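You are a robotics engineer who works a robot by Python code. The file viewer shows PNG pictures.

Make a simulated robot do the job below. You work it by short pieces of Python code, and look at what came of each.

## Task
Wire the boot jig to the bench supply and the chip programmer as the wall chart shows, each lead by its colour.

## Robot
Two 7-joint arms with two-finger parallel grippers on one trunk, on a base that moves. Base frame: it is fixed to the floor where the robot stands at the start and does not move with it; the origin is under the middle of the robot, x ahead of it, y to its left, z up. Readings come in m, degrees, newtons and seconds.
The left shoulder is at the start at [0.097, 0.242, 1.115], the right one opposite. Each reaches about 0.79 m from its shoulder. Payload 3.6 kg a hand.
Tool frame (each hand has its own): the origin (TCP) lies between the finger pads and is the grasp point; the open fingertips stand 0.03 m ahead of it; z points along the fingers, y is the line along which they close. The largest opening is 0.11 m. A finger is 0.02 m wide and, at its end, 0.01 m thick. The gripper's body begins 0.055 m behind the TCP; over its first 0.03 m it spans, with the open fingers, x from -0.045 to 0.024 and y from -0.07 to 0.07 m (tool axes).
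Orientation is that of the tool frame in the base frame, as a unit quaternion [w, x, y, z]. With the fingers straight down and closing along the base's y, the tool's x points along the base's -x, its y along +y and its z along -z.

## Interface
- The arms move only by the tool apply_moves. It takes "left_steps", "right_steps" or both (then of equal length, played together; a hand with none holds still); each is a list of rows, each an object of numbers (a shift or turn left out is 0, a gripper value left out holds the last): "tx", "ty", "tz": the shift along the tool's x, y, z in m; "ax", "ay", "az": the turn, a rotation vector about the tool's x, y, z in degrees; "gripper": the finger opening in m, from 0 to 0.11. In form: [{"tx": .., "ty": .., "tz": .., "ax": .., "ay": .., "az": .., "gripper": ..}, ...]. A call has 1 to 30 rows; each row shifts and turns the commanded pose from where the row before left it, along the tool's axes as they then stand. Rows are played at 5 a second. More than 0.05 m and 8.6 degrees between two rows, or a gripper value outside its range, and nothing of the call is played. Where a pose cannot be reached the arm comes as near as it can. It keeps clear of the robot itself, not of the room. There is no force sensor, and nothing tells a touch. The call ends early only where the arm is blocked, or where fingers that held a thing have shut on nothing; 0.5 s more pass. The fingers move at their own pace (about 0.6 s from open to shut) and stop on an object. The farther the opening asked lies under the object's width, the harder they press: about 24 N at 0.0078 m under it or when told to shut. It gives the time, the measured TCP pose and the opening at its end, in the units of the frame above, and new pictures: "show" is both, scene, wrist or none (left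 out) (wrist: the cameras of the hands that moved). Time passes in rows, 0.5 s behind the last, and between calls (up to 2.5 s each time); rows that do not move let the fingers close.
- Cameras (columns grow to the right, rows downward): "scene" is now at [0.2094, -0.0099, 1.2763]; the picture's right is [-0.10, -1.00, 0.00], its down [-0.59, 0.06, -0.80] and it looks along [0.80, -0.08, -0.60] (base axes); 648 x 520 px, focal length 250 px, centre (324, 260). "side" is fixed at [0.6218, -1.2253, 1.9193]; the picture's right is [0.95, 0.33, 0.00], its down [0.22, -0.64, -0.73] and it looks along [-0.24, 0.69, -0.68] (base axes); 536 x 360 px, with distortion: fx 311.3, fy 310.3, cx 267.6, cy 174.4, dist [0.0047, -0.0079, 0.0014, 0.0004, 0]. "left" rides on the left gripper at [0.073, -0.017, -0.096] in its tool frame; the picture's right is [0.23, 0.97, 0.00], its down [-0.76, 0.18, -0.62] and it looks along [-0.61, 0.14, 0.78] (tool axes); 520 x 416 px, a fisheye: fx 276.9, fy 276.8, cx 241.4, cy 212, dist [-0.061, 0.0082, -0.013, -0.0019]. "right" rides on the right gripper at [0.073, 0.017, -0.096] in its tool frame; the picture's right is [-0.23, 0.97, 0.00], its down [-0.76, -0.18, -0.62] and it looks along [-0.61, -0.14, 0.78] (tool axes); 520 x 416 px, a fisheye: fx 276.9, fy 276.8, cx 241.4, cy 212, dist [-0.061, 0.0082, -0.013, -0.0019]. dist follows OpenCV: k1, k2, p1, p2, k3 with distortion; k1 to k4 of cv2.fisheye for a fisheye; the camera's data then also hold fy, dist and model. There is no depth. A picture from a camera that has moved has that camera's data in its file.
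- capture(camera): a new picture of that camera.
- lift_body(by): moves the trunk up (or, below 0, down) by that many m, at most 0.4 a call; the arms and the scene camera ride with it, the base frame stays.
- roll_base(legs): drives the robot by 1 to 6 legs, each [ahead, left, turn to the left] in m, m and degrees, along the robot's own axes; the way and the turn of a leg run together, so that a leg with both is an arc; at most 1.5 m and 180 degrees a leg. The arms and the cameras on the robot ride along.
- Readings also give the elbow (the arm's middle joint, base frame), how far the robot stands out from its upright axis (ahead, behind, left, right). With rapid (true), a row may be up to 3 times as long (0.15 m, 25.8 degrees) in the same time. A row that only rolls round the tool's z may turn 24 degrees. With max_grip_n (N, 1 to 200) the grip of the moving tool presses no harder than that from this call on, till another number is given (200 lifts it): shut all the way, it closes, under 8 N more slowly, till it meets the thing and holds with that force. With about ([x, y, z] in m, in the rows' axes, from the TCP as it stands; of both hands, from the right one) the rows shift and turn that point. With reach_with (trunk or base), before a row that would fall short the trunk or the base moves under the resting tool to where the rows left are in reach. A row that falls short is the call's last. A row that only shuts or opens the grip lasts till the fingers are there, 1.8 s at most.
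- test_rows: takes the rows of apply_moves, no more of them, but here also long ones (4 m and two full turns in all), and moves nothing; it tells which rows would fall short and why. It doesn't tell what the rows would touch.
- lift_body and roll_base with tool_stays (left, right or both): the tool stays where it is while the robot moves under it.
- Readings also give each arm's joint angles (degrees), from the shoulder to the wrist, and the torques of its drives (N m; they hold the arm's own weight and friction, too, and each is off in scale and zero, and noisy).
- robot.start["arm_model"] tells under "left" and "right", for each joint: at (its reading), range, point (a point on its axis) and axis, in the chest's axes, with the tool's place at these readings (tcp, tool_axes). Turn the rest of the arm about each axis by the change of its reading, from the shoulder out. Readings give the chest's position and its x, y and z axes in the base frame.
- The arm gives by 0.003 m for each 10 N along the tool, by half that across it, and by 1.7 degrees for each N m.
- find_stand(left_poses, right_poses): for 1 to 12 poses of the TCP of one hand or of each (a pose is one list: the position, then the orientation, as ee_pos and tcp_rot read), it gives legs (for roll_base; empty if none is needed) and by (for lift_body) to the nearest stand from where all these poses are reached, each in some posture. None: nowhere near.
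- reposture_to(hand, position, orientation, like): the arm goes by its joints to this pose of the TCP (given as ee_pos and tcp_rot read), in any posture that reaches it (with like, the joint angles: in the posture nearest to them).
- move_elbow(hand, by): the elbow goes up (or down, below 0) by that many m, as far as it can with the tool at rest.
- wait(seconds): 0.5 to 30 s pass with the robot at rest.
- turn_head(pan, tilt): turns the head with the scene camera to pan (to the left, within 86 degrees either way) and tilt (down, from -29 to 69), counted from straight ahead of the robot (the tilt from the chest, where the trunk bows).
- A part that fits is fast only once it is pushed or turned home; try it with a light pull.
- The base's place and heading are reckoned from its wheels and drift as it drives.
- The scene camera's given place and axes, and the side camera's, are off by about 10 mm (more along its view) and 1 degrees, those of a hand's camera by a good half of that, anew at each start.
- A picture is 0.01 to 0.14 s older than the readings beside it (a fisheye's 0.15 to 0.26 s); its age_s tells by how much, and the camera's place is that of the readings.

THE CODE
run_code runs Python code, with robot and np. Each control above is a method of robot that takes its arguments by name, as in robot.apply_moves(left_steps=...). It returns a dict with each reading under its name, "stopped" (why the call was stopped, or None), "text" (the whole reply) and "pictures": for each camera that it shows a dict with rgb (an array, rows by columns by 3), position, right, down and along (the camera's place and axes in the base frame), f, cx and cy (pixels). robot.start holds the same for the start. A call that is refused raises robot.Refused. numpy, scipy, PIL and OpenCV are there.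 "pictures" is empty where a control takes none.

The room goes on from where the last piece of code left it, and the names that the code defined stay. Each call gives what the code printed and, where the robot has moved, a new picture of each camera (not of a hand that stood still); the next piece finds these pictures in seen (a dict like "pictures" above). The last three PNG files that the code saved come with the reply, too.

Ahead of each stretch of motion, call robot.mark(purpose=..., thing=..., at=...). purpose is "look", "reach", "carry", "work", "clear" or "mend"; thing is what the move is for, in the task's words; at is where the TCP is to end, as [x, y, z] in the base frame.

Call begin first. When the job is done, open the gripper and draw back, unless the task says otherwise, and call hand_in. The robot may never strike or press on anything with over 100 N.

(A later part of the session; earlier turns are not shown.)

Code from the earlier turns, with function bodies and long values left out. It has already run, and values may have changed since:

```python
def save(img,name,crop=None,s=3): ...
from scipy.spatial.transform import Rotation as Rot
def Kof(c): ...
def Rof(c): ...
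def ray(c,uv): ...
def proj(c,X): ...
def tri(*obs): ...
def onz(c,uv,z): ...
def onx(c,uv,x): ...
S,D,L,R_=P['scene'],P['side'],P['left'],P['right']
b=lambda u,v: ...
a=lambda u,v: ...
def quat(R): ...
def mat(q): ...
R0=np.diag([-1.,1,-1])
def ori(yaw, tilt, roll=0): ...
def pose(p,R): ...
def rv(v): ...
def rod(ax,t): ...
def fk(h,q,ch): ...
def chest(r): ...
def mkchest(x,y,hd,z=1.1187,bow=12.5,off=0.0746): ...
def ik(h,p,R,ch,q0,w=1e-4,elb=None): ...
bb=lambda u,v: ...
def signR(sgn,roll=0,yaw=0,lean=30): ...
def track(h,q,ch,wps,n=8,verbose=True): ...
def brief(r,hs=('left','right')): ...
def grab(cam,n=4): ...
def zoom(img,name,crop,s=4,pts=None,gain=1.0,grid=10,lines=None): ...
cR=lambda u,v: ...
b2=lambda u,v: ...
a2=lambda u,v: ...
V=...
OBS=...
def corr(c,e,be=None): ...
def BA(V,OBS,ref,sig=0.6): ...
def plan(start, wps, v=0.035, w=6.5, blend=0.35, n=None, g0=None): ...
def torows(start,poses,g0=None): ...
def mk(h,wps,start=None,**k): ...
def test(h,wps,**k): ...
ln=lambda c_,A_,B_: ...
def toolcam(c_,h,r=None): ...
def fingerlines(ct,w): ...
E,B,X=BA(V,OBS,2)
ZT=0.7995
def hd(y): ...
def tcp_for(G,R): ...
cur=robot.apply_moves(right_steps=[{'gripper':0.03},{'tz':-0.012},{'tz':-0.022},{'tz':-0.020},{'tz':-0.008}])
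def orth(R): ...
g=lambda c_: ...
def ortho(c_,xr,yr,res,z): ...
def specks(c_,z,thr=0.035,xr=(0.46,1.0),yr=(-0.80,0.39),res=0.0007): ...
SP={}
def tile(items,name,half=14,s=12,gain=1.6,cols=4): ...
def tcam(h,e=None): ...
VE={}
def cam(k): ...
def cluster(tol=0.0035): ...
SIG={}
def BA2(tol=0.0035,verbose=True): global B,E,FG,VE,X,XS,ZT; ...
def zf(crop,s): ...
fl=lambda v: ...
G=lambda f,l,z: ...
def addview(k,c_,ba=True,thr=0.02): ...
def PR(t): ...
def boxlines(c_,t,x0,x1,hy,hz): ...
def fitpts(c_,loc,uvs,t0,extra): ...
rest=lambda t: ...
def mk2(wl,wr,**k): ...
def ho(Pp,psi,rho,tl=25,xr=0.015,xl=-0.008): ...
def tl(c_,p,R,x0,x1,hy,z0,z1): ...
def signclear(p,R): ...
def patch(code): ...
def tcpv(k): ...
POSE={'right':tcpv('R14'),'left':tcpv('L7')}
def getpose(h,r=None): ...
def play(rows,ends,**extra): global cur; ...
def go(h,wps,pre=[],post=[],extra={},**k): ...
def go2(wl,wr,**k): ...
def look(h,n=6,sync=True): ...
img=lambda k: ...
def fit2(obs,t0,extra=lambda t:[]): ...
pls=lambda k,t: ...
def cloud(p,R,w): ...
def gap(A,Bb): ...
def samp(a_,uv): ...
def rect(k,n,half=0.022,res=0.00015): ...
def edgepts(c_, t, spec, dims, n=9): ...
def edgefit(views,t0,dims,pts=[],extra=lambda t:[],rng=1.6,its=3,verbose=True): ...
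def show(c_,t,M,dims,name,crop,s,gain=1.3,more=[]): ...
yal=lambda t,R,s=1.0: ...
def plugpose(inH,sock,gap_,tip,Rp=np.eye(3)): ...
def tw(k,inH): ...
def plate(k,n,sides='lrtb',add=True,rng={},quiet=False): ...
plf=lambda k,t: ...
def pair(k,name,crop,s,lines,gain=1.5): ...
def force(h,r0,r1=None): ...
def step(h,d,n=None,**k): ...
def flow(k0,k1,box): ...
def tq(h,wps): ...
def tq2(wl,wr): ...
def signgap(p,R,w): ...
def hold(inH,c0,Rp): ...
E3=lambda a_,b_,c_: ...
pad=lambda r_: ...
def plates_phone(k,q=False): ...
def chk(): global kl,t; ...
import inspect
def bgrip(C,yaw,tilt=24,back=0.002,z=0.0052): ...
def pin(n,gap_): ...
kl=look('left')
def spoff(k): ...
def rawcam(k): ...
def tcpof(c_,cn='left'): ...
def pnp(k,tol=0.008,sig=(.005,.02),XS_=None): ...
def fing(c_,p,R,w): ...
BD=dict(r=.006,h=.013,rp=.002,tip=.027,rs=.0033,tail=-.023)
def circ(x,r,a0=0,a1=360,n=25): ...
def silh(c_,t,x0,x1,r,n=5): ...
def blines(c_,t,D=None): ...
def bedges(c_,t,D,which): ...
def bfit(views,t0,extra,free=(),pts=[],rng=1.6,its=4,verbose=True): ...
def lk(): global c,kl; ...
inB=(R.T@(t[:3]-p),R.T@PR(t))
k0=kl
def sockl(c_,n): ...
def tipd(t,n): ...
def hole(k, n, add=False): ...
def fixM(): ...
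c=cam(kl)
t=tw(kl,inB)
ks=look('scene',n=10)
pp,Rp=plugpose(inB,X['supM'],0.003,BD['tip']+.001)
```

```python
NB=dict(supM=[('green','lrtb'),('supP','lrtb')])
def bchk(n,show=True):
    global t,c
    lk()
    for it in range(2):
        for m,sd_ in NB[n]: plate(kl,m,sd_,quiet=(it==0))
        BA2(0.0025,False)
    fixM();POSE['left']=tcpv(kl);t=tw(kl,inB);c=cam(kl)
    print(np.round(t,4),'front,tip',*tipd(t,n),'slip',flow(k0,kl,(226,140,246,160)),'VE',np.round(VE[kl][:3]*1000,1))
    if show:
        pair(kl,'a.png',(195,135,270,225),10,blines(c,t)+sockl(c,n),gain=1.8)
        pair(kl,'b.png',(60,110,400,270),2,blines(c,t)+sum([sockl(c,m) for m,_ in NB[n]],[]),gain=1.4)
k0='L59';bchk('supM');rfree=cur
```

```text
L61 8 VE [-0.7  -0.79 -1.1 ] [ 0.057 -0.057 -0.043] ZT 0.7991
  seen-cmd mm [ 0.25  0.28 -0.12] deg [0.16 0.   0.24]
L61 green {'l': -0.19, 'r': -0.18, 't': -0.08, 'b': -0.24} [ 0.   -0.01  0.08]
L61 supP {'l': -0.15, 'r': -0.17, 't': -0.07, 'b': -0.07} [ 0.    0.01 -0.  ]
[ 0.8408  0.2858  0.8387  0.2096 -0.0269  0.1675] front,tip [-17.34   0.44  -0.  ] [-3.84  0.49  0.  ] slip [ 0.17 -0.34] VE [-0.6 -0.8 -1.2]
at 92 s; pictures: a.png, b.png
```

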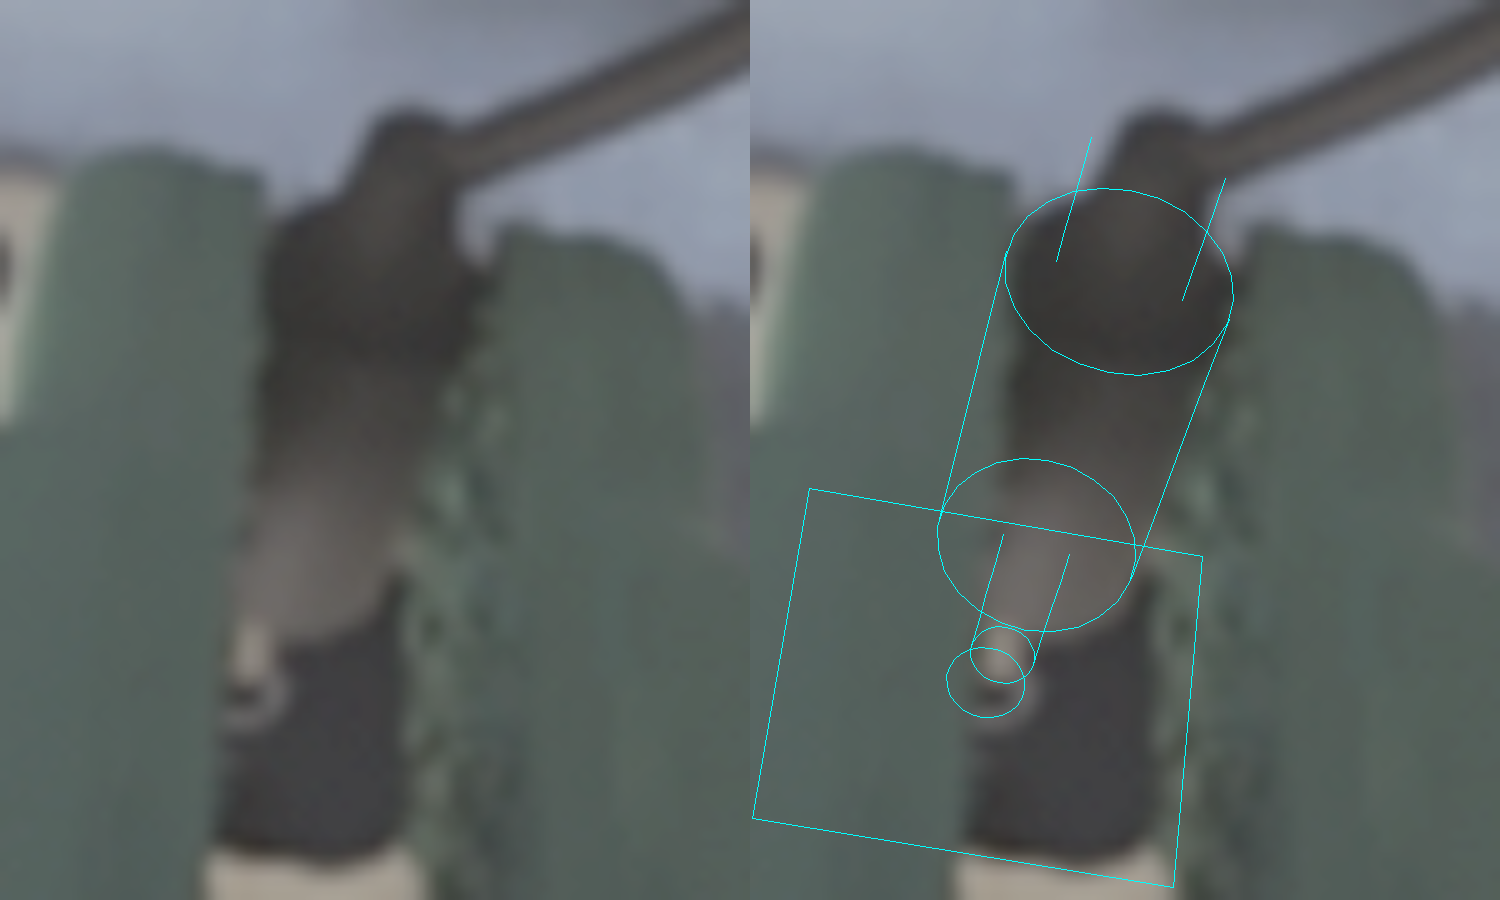

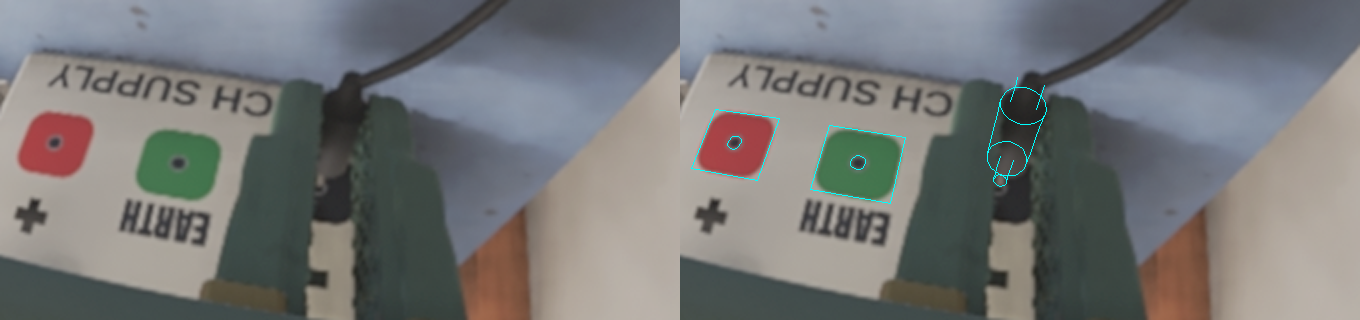

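```python
robot.mark(purpose='work',thing='black lead, press plug into supply minus',at=list(POSE['left'][0]+[0.0173,0,0]))
step('left',[0.010,-0.0001,0.0002],n=4);print(force('left',rfree))
```

```text
t 93.6 stopped None base [0.3054, -0.1533, 13.0] chest [0.3398, -0.1449, 1.2583] out [0.632, 0.315, 0.49, 0.618]
  left [0.8324, 0.284, 0.8653] [0.209, 0.002, 0.978, 0.007] w 0.0103 q [85.2, 38.5, -117.3, 67.2, 93.1, -39.1, 35.4] tq [16.96, -0.42, 6.89, -0.93, -0.06, 0.93, 0.02] elb [0.514, 0.3227, 1.1984]
   left 4 rows; err mm [-2.4 -1.9  0.3] deg [0.32 0.17 0.16]
[ 0.7 -2.1  3.3]
at 94 s; pictures: scene, left, side
```

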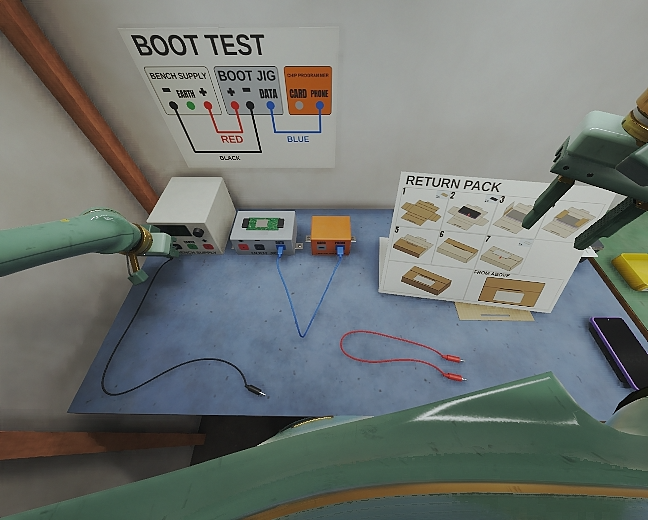

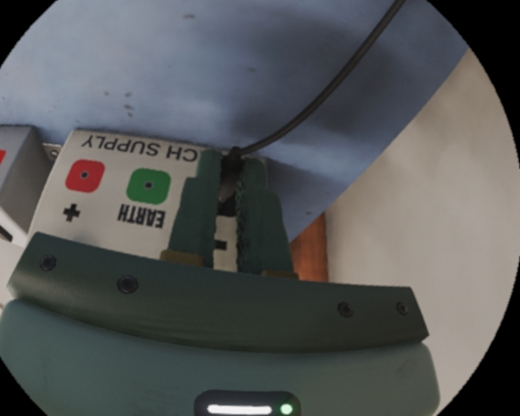

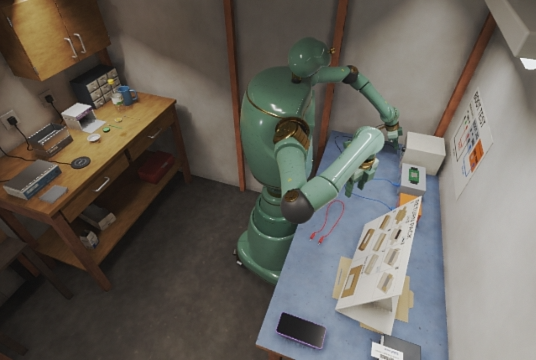

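```python
bchk('supM')
```

```text
L62 7 VE [ 0.11  0.25 -0.14] [-0.014  0.027 -0.101] ZT 0.7992
  seen-cmd mm [-2.56 -0.17  0.28] deg [0.17 0.14 0.21]
L62 green {'l': -0.14, 'r': -0.19, 't': -0.33, 'b': -0.14} [ 0.    0.02 -0.09]
L62 supP {'l': -0.16, 'r': -0.14, 't': -0.11, 'b': -0.05} [ 0.   -0.01 -0.03]
[0.8484 0.2856 0.8389 0.3981 0.1188 0.3311] front,tip [-9.72  0.2   0.07] [3.78 0.29 0.04] slip [-0.4  0.6] VE [0.  0.1 0.2]
at 94 s; pictures: a.png, b.png
```

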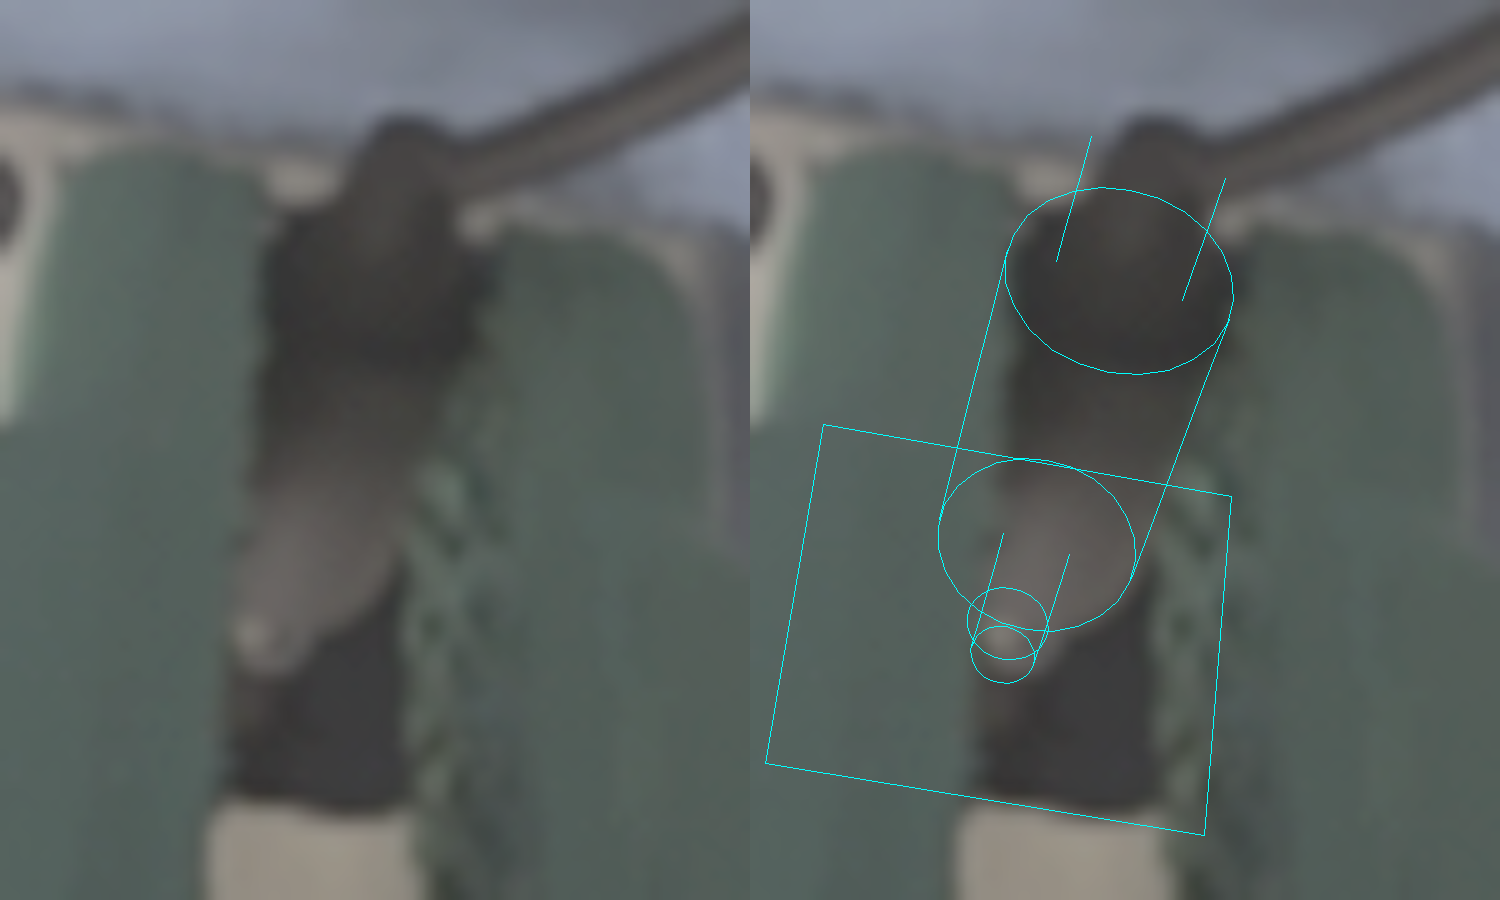

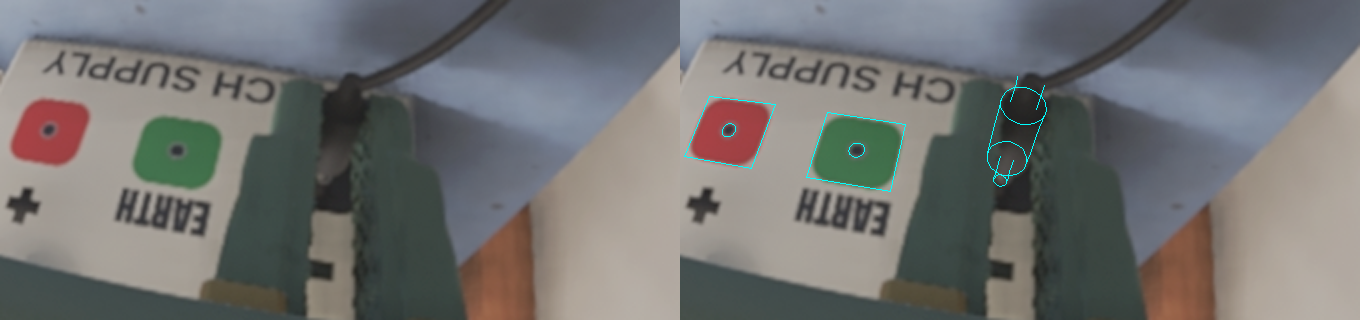

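```python
step('left',[0.0125,0,0.0001],n=5);print(force('left',rfree))
```

```text
t 94.9 stopped None base [0.3053, -0.1534, 13.0] chest [0.3398, -0.1439, 1.2585] out [0.641, 0.315, 0.479, 0.618]
  left [0.8424, 0.2857, 0.8656] [0.205, 0.003, 0.979, 0.006] w 0.0103 q [84.2, 36.4, -115.6, 63.0, 96.8, -40.5, 31.5] tq [20.15, -1.14, 7.86, -2.0, -0.51, 1.81, 0.16] elb [0.5233, 0.3142, 1.1937]
   left 5 rows; err mm [-2.6  0.1  0.6] deg [ 0.07  0.49 -0.16]
[ 8.4 -0.7  1.9]
at 95 s; pictures: scene, left, side
```

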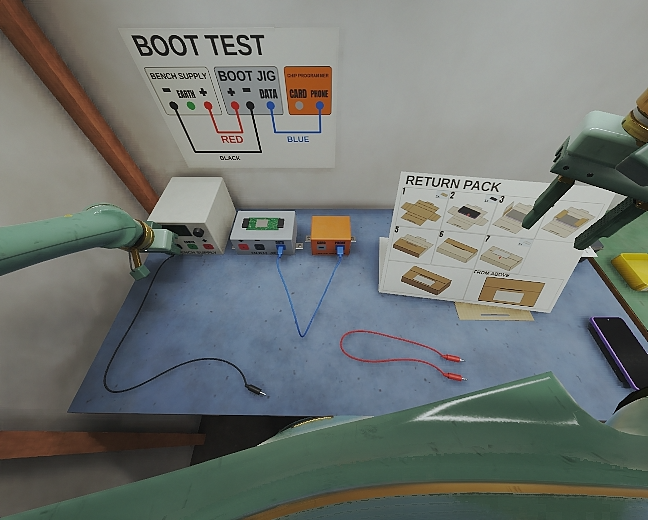

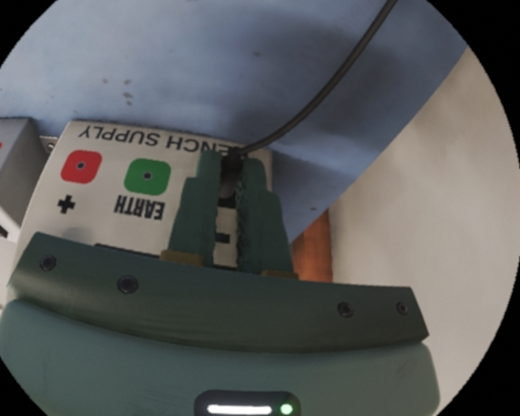

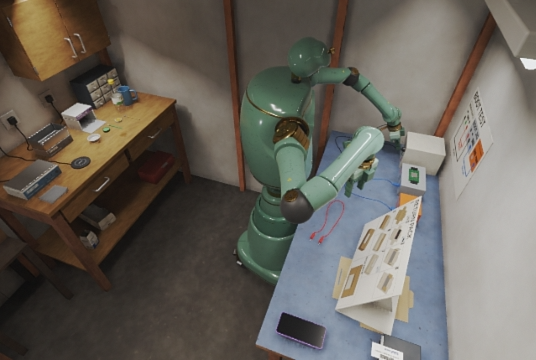

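```python
bchk('supM')
```

```text
L63 7 VE [ 0.3  -0.58 -0.35] [ 0.061  0.009 -0.003] ZT 0.7992
  seen-cmd mm [-1.95  0.06  0.61] deg [ 0.04  0.52 -0.14]
L63 green {'l': -0.17, 'r': -0.17, 't': -0.4, 'b': -0.13} [ 0.    0.   -0.14]
L63 supP {'l': -0.15, 'r': -0.18, 't': -0.1, 'b': -0.04} [ 0.    0.02 -0.03]
[0.8589 0.2855 0.8391 0.27   0.6406 0.3065] front,tip [0.77 0.15 0.12] [14.27  0.21 -0.03] slip [-1.83  1.11] VE [ 0.3 -0.8 -0. ]
at 95 s; pictures: a.png, b.png
```

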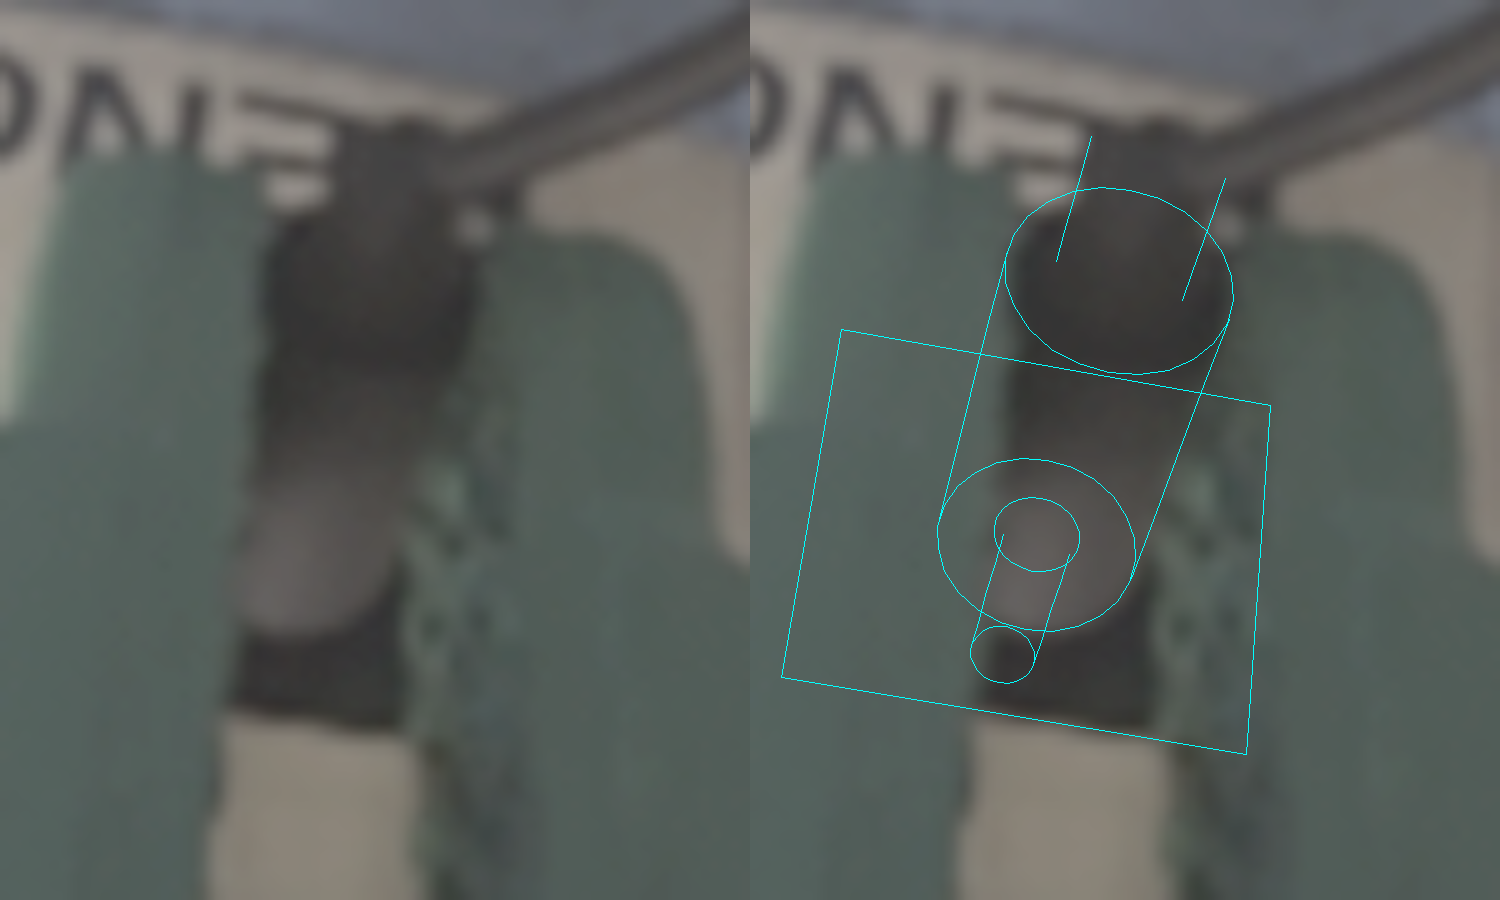

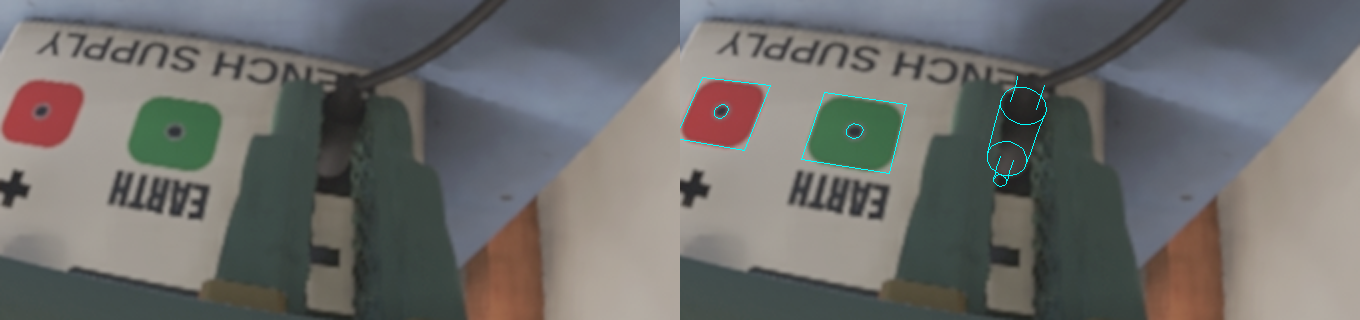

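```python
step('left',[0.003,0,0],n=1);print(force('left',rfree))
```

```text
t 95.4 stopped None base [0.3053, -0.1534, 13.0] chest [0.3385, -0.1443, 1.257] out [0.641, 0.315, 0.478, 0.618]
  left [0.8425, 0.2858, 0.8657] [0.204, 0.004, 0.979, 0.005] w 0.0103 q [84.0, 36.3, -115.3, 62.4, 97.5, -40.9, 30.6] tq [22.05, -1.2, 8.99, -3.39, -0.68, 2.27, 0.09] elb [0.5221, 0.3102, 1.1938]
   left 1 rows; err mm [-3.7  0.2  0.5] deg [ 0.01  0.08 -0.17]
[12.   0.5  2.9]
at 95 s; pictures: scene, side
```

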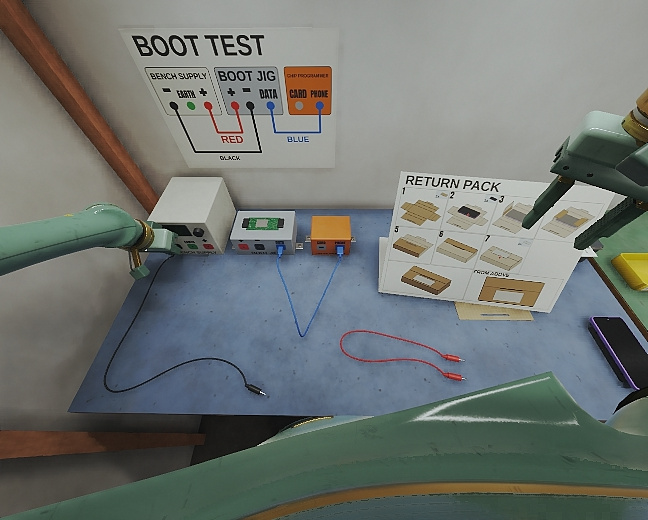

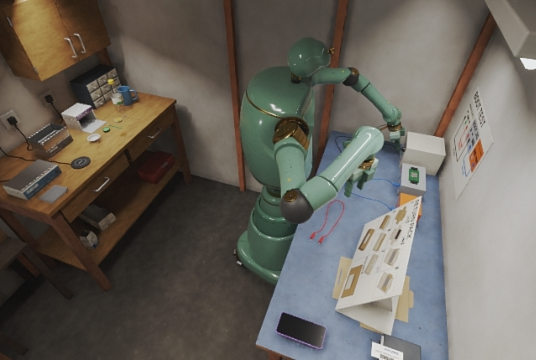

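```python
bchk('supM',False)
```

```text
L64 6 VE [-0.02 -0.18 -0.56] [ 0.027  0.012 -0.121] ZT 0.7992
  seen-cmd mm [-2.48  0.13 -0.07] deg [-0.06  0.21 -0.18]
L64 green {'l': -0.18, 'r': -0.19, 't': -0.3, 'b': -0.18} [ 0.    0.01 -0.06]
L64 supP {'l': -0.13, 'r': -0.15, 't': -0.08, 'b': -0.03} [ 0.    0.01 -0.03]
[0.8594 0.2855 0.8388 0.0826 0.8123 0.228 ] front,tip [ 1.26  0.08 -0.2 ] [14.76  0.1  -0.39] slip [-1.88  1.02] VE [-0.  -0.4 -0.4]
at 95 s; pictures: none, as the robot has not moved
```

```python
robot.mark(purpose='work',thing='black lead, light pull at supply minus',at=list(POSE['left'][0]))
step('left',[-0.0100,0,0],n=3);print(force('left',rfree))
```

```text
t 96.2 stopped None base [0.3057, -0.1533, 13.0] chest [0.3415, -0.1438, 1.2569] out [0.64, 0.315, 0.483, 0.618]
  left [0.842, 0.2856, 0.8651] [0.212, 0.002, 0.977, 0.006] w 0.0103 q [85.8, 37.1, -118.5, 65.1, 95.3, -38.0, 33.5] tq [14.38, 0.82, 4.52, 0.11, 0.28, 0.2, 0.06] elb [0.5204, 0.3167, 1.1967]
   left 3 rows; err mm [ 8.2 -0.1  0.1] deg [ 0.15 -1.03  0.26]
[-4.8 -2.5  1.8]
at 96 s; pictures: scene, side
```

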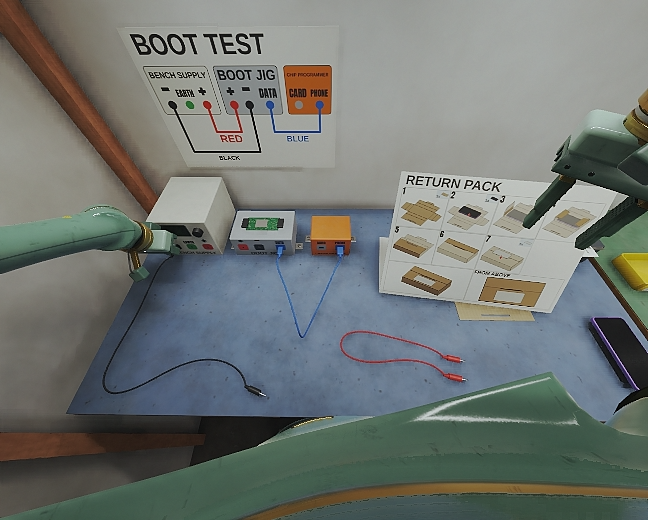

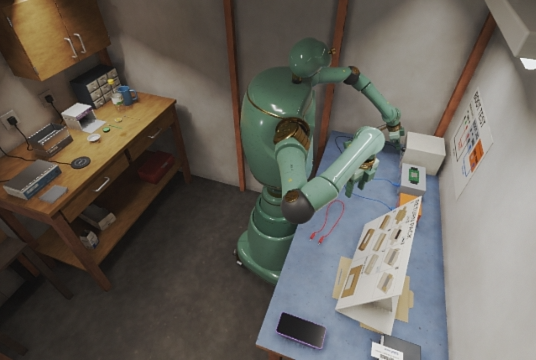

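```python
bchk('supM',False)
ks=look('scene',n=10);fz=zoom(img(ks),'a.png',(230,372,285,410),18,gain=1.3)
```

```text
L65 6 VE [-0.29 -0.54 -0.1 ] [ 0.066  0.014 -0.023] ZT 0.7992
  seen-cmd mm [ 8.89  0.04 -0.05] deg [ 0.07 -1.05  0.15]
L65 green {'l': -0.15, 'r': -0.17, 't': -0.45, 'b': -0.19} [ 0.    0.01 -0.13]
L65 supP {'l': -0.16, 'r': -0.11, 't': -0.11, 'b': -0.08} [ 0.   -0.02 -0.02]
[ 0.859   0.2855  0.8388  0.2527 -0.1354  0.2992] front,tip [ 0.89  0.14 -0.01] [14.39  0.2   0.02] slip [-1.74  1.07] VE [-0.5 -0.4  0.3]
S66 165 VE [ 0.03 -0.02 -0.14] [0.001 0.001 0.   ] ZT 0.7992
at 96 s; pictures: a.png
```

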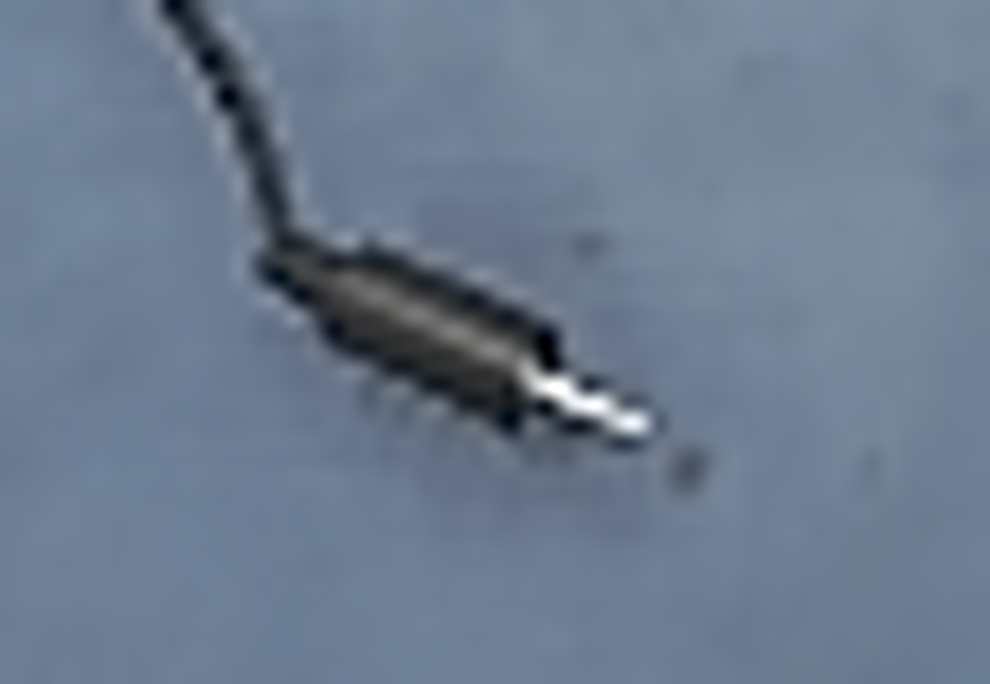

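```python
c=cam(ks)
tB,D=bfit([(c,['l','r'])],[*onz(c,fz(445,335),ZT+.006),-110,0],lambda t,D:[(t[2]-ZT-.006)/.0001,t[4]/.2],pts=[(c,'tip',fz(635,422),.4),(c,'h',fz(537,380),.4),(c,'tail',fz(268,258),.5)])
pg,Rg=bgrip(tB,-110.8,z=0.0055);ph=pg-Rg@[0,0,0.028]
def elbowpath(h,wps,q=None,ch=None,start=None,**k):
    q=np.array(cur[h+'_joint angles']) if q is None else q;ch=chest(cur) if ch is None else ch;out=[]
    for p_,R_,g_ in plan(start or POSE[h],[w[:2] for w in wps],**k):
        q,e,pts=ik(h,p_,R_,ch,q,w=2e-3);out.append([*pts[3],np.hypot(max(pts[3][0]-.44,.39-pts[3][0],0),.41-pts[3][1]),e])
    return np.round(out,3),q
p,R=POSE['left']
W=[(p-R@[0,0,.055],R),((0.765,0.15,0.925),ori(-28,24)),((0.63,0.04,0.895),ori(-82,24)),(ph,Rg)]
print(elbowpath('left',W,blend=0.5,w=7.5)[0])
```

```text
fit [   0.515     0.0142    0.8052 -110.5965   -0.0032] sd [0.29 0.54 0.1  1.11 0.2 ] 
 res [-0.4  0.3 -0.4  0.3  0.3 -0.1  0.4  0.4 -0.2 -0.2 -0.2 -0.2 -0.  -0. ]
[[0.519 0.322 1.204 0.119 0.   ]
 [0.509 0.334 1.22  0.103 0.   ]
 [0.498 0.344 1.235 0.088 0.   ]
 [0.495 0.347 1.239 0.083 0.   ]
 [0.494 0.347 1.241 0.083 0.   ]
 [0.495 0.347 1.242 0.084 0.   ]
 [0.496 0.346 1.242 0.084 0.   ]
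 [0.495 0.346 1.241 0.084 0.   ]
 [0.495 0.347 1.239 0.083 0.   ]
 [0.494 0.347 1.237 0.083 0.   ]
 [0.495 0.346 1.234 0.085 0.   ]
 [0.498 0.344 1.231 0.088 0.   ]
 [0.501 0.341 1.228 0.093 0.   ]
 [0.503 0.339 1.224 0.095 0.   ]
 [0.503 0.338 1.22  0.095 0.   ]
 [0.501 0.339 1.214 0.094 0.   ]
 [0.499 0.339 1.208 0.092 0.   ]
 [0.498 0.339 1.203 0.092 0.   ]
 [0.498 0.339 1.201 0.092 0.   ]]
at 96 s; pictures: none, as the robot has not moved
```

```python
L=[proj(c,np.linspace([x,y,0],[x,y,1.2],20)) for x,y in[(.44,.41),(.39,.41),(.44,.44)]]+[proj(c,np.linspace([0.1,.44,0],[.6,.44,0],10))]
fz=pair(ks,'a.png',(0,395,260,500),3,L,gain=2)
fz=zoom(img(ks),'b.png',(150,400,260,490),10,gain=2.2)
cD=cam('D');cD=dict(cD,rgb=grab('side',6)['rgb'])
L=[proj(cD,np.linspace([x,y,0],[x,y,1.7],20)) for x,y in[(.44,.41),(.39,.41),(.44,.44)]]
pair_=zoom(cD['rgb'],'c.png',(280,0,460,200),5,lines=L,gain=1.4)
```

```text
at 96 s; pictures: a.png, b.png, c.png
```

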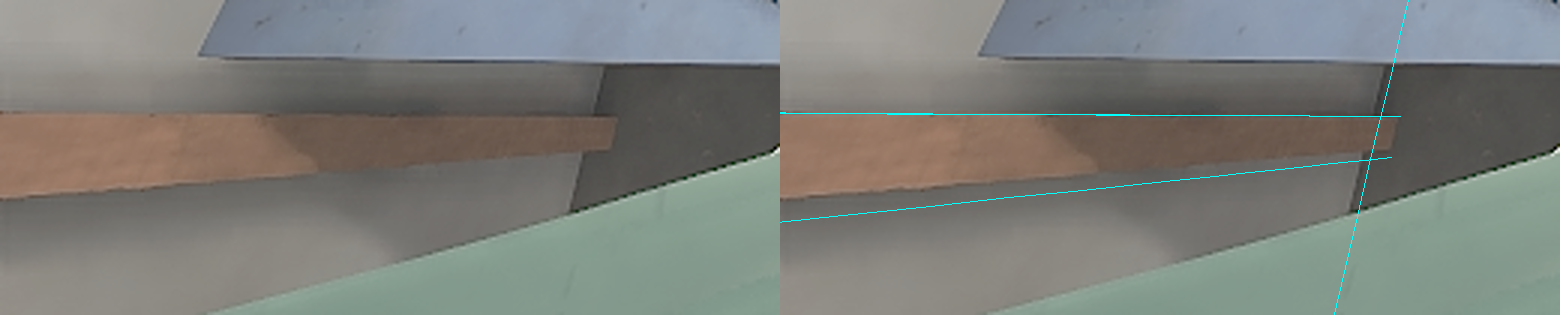

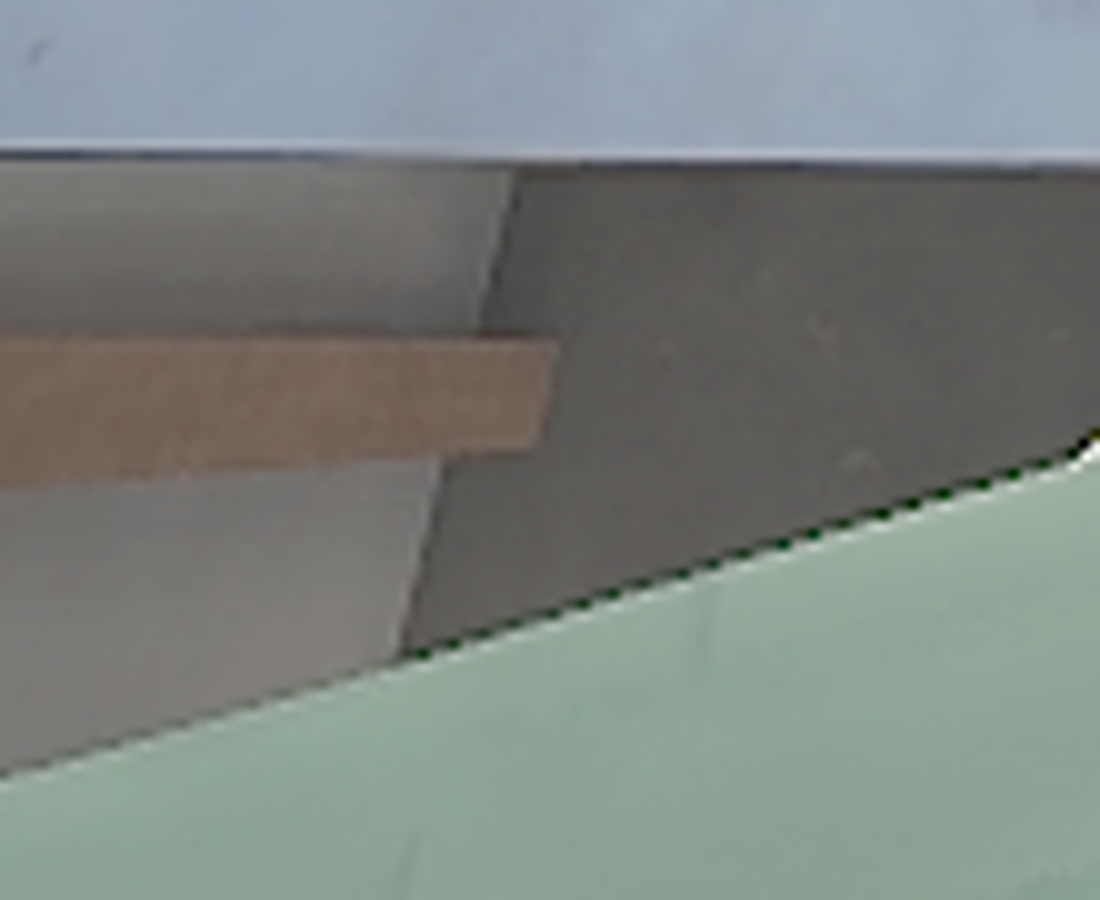

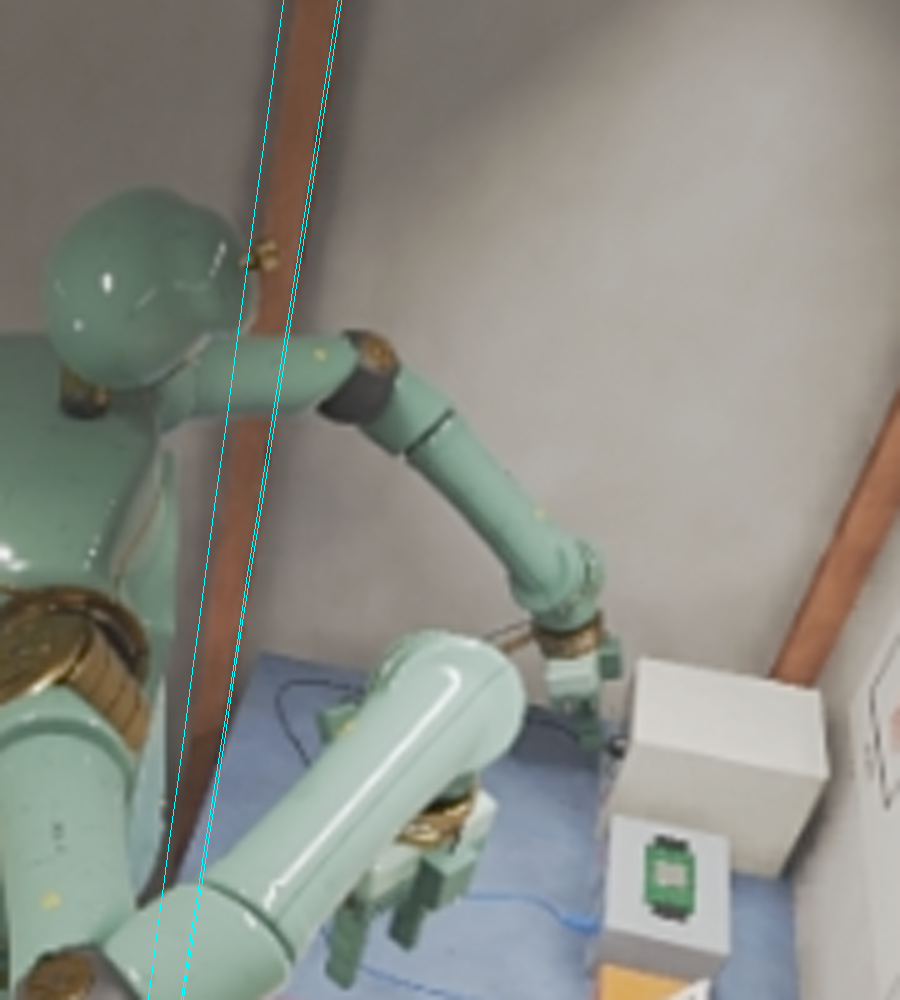

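```python
p,R=POSE['left'];POSE['left']=(p+[-0.0022,0,0],R);p,R=POSE['left']
robot.mark(purpose='clear',thing='black lead at supply minus',at=list(p-R@[0,0,.05]))
go('left',[(p-R@[0,0,.05],R)],pre=[{'gripper':0.028}],n=3)
robot.mark(purpose='reach',thing='black lead, second plug',at=list(pg))
go('left',[((0.765,0.15,0.925),ori(-28,24)),((0.63,0.04,0.895),ori(-82,24)),(ph,Rg)],blend=0.5,w=7.5)
```

```text
t 97.6 stopped None base [0.3054, -0.1534, 13.0] chest [0.3419, -0.1448, 1.2578] out [0.618, 0.315, 0.518, 0.619]
  left [0.8161, 0.2835, 0.9121] [0.212, 0.003, 0.977, 0.006] w 0.0282 q [93.3, 44.5, -119.8, 79.4, 90.6, -43.2, 42.4] tq [14.46, 0.25, 5.73, -1.35, -0.1, 0.24, 0.11] elb [0.4949, 0.3439, 1.2306]
   left 4 rows; err mm [-4.1 -1.6  1.8] deg [ 0.1  -0.08 -0.02]
t 101.6 stopped None base [0.3054, -0.1533, 13.0] chest [0.3417, -0.1448, 1.2583] out [0.36, 0.315, 0.522, 0.619]
  left [0.5213, 0.0374, 0.8601] [0.119, 0.806, 0.555, -0.169] w 0.0282 q [81.9, 45.6, -124.8, 125.2, 84.0, -49.5, -29.7] tq [9.5, 1.24, 4.15, 2.82, 0.22, 0.28, 0.06] elb [0.4797, 0.3502, 1.1851]
   left 18 rows; err mm [-2.7 -0.7  2.5] deg [ 0.05 -0.28 -0.05]
at 102 s; pictures: scene, left, side
```

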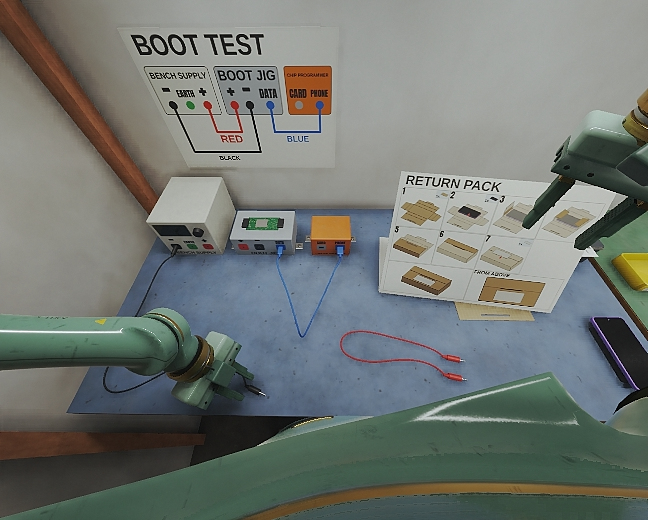

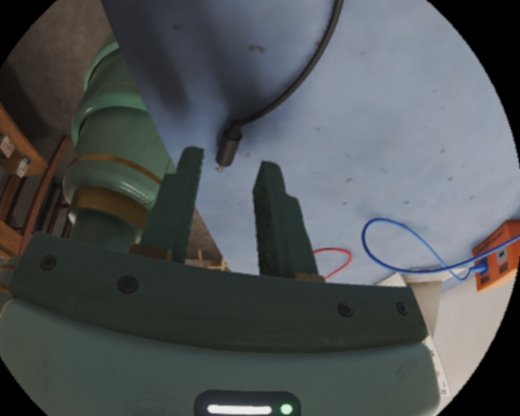

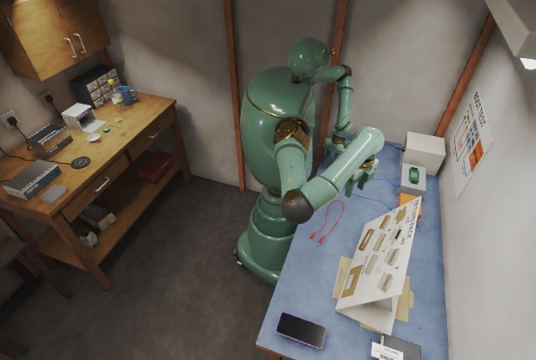

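```python
lk();p,R=POSE['left'];print('seen-goal',(p-ph)*1000,np.degrees(Rot.from_matrix(R@Rg.T).as_rotvec()))
t,D=bfit([(c,['l','r','f1','f2','b'])],tB,lambda t,D:[(t[2]-ZT-.006)/.0001,t[4]/.2],free=('r','h'))
pair(kl,'a.png',(200,110,265,185),10,blines(c,t),gain=1.5)
ks=look('scene',n=10);zoom(img(ks),'b.png',(145,225,305,290),8,gain=1.4)
```

```text
Traceback (most recent call last):
  File "code75", line 7, in lk
    kl=look('left');BA2(0.005,False);BA2(0.0025,False);p0,R0_=POSE['left'];POSE['left']=tcpv(kl);c=cam(kl);return kl
  File "code35", line 18, in look
    k={'right':'R','left':'L','scene':'S'}[h]+str(NV[0]);NV[0]+=1;addview(k,grab(h,n))
                                                                  ~~~~~~~^^^^^^^^^^^^^
  File "code28", line 5, in addview
    if ba: BA2(0.0025,False);print(k,len(SP[k]),'VE',np.round(VE[k][:3]*1000,2),np.round(np.degrees(VE[k][3:]),3),'ZT %.4f'%ZT)
           ~~~^^^^^^^^^^^^^^
  File "code25", line 4, in tcam
    c_={k:v for k,v in (R_ if h=='right' else L).items() if k!='rgb'};m=MOUNT[h]
                       ^^^^^^^^^^^^^^^^^^^^^^^^^^^^^^^
AttributeError: 'list' object has no attribute 'items'
at 102 s; pictures: none, as the robot has not moved
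```

```python
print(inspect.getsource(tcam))
L=V['L0'][0]
print(type(R_),type(R0),type(g),type(B),type(E))
print(tcpv('L58')[0]-0, 'check inB', tw('L58',inB))
import builtins
used=set()
for n,f in list(globals().items()):
    if inspect.isfunction(f):
        def names(co):
            s=set(co.co_names)
            for k_ in co.co_consts:
                if inspect.iscode(k_): s|=names(k_)
            return s
        for m in names(f.__code__):
            if m in globals() and not inspect.isfunction(globals()[m]) and not inspect.ismodule(globals()[m]): used.add((m,n))
d={}
for m,n in used: d.setdefault(m,[]).append(n)
print(d)
```

```text
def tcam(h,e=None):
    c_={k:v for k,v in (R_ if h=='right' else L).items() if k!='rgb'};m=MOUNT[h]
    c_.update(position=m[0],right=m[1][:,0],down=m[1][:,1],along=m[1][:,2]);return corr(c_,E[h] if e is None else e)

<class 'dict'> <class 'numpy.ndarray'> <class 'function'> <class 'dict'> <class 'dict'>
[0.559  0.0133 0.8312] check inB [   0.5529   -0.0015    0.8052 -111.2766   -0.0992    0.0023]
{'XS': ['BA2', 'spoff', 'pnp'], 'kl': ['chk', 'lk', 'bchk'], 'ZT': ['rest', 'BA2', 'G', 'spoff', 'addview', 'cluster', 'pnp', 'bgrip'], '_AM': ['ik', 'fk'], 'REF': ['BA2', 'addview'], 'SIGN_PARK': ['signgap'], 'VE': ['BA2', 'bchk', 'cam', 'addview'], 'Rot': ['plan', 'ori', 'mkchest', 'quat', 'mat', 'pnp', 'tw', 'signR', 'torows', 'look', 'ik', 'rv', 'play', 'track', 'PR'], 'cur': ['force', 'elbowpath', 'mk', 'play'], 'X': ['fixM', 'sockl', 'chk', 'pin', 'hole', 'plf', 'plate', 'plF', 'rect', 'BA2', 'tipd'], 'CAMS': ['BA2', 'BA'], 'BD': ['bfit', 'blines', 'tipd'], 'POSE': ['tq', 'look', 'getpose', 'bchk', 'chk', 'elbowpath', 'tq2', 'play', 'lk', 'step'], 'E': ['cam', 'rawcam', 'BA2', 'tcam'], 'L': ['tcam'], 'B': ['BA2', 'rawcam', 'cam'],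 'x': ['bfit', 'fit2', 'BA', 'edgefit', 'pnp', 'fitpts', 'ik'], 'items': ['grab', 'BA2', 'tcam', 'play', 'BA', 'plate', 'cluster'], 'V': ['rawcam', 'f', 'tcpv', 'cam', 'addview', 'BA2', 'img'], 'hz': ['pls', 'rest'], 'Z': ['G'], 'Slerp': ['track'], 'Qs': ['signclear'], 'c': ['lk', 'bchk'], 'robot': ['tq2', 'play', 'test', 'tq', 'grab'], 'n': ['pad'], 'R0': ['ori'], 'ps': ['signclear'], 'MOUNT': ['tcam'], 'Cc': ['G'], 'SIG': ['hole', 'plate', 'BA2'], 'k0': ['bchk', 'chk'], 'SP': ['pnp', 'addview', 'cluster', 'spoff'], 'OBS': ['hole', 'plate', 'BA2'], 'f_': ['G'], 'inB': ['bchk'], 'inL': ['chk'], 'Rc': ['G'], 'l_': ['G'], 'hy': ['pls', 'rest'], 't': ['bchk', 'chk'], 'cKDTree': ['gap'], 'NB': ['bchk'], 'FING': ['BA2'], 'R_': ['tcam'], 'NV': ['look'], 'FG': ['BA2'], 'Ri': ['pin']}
at 102 s; pictures: none, as the robot has not moved
```

```python
V.pop('L67',None);SP.pop('L67',None)
lk();p,R=POSE['left'];print('seen-goal',(p-ph)*1000,np.degrees(Rot.from_matrix(R@Rg.T).as_rotvec()))
t,Dm=bfit([(c,['l','r','f1','f2','b'])],tB,lambda t,D:[(t[2]-ZT-.006)/.0001,t[4]/.2],free=('r','h'))
pair(kl,'a.png',(200,110,265,185),10,blines(c,t),gain=1.5)
ks=look('scene',n=10);zoom(img(ks),'b.png',(145,225,305,290),8,gain=1.4)
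```

```text
L68 13 VE [0. 0. 0.] [0. 0. 0.] ZT 0.7992
  seen-cmd mm [-3.57  0.28  1.72] deg [-0.01 -0.06 -0.15]
seen-goal [ 0.6146 -1.5687  1.9684] [ 0.0487 -0.2162  0.6643]
fit [   0.515     0.014     0.8051 -111.6554   -0.0025    0.0057    0.013 ] sd [0.1  0.21 0.1  0.47 0.2  0.08 0.15] 
 res [-0.3  0.3  0.3  0.4  0.3 -0.4 -0.1  0.2 -0.1 -0.1 -0.   0.4 -0.4  0.2  0.3 -0.  -0. ]
S69 131 VE [-0.02 -0.05 -0.12] [-0.     0.002 -0.01 ] ZT 0.7991
at 102 s; pictures: a.png, b.png
```

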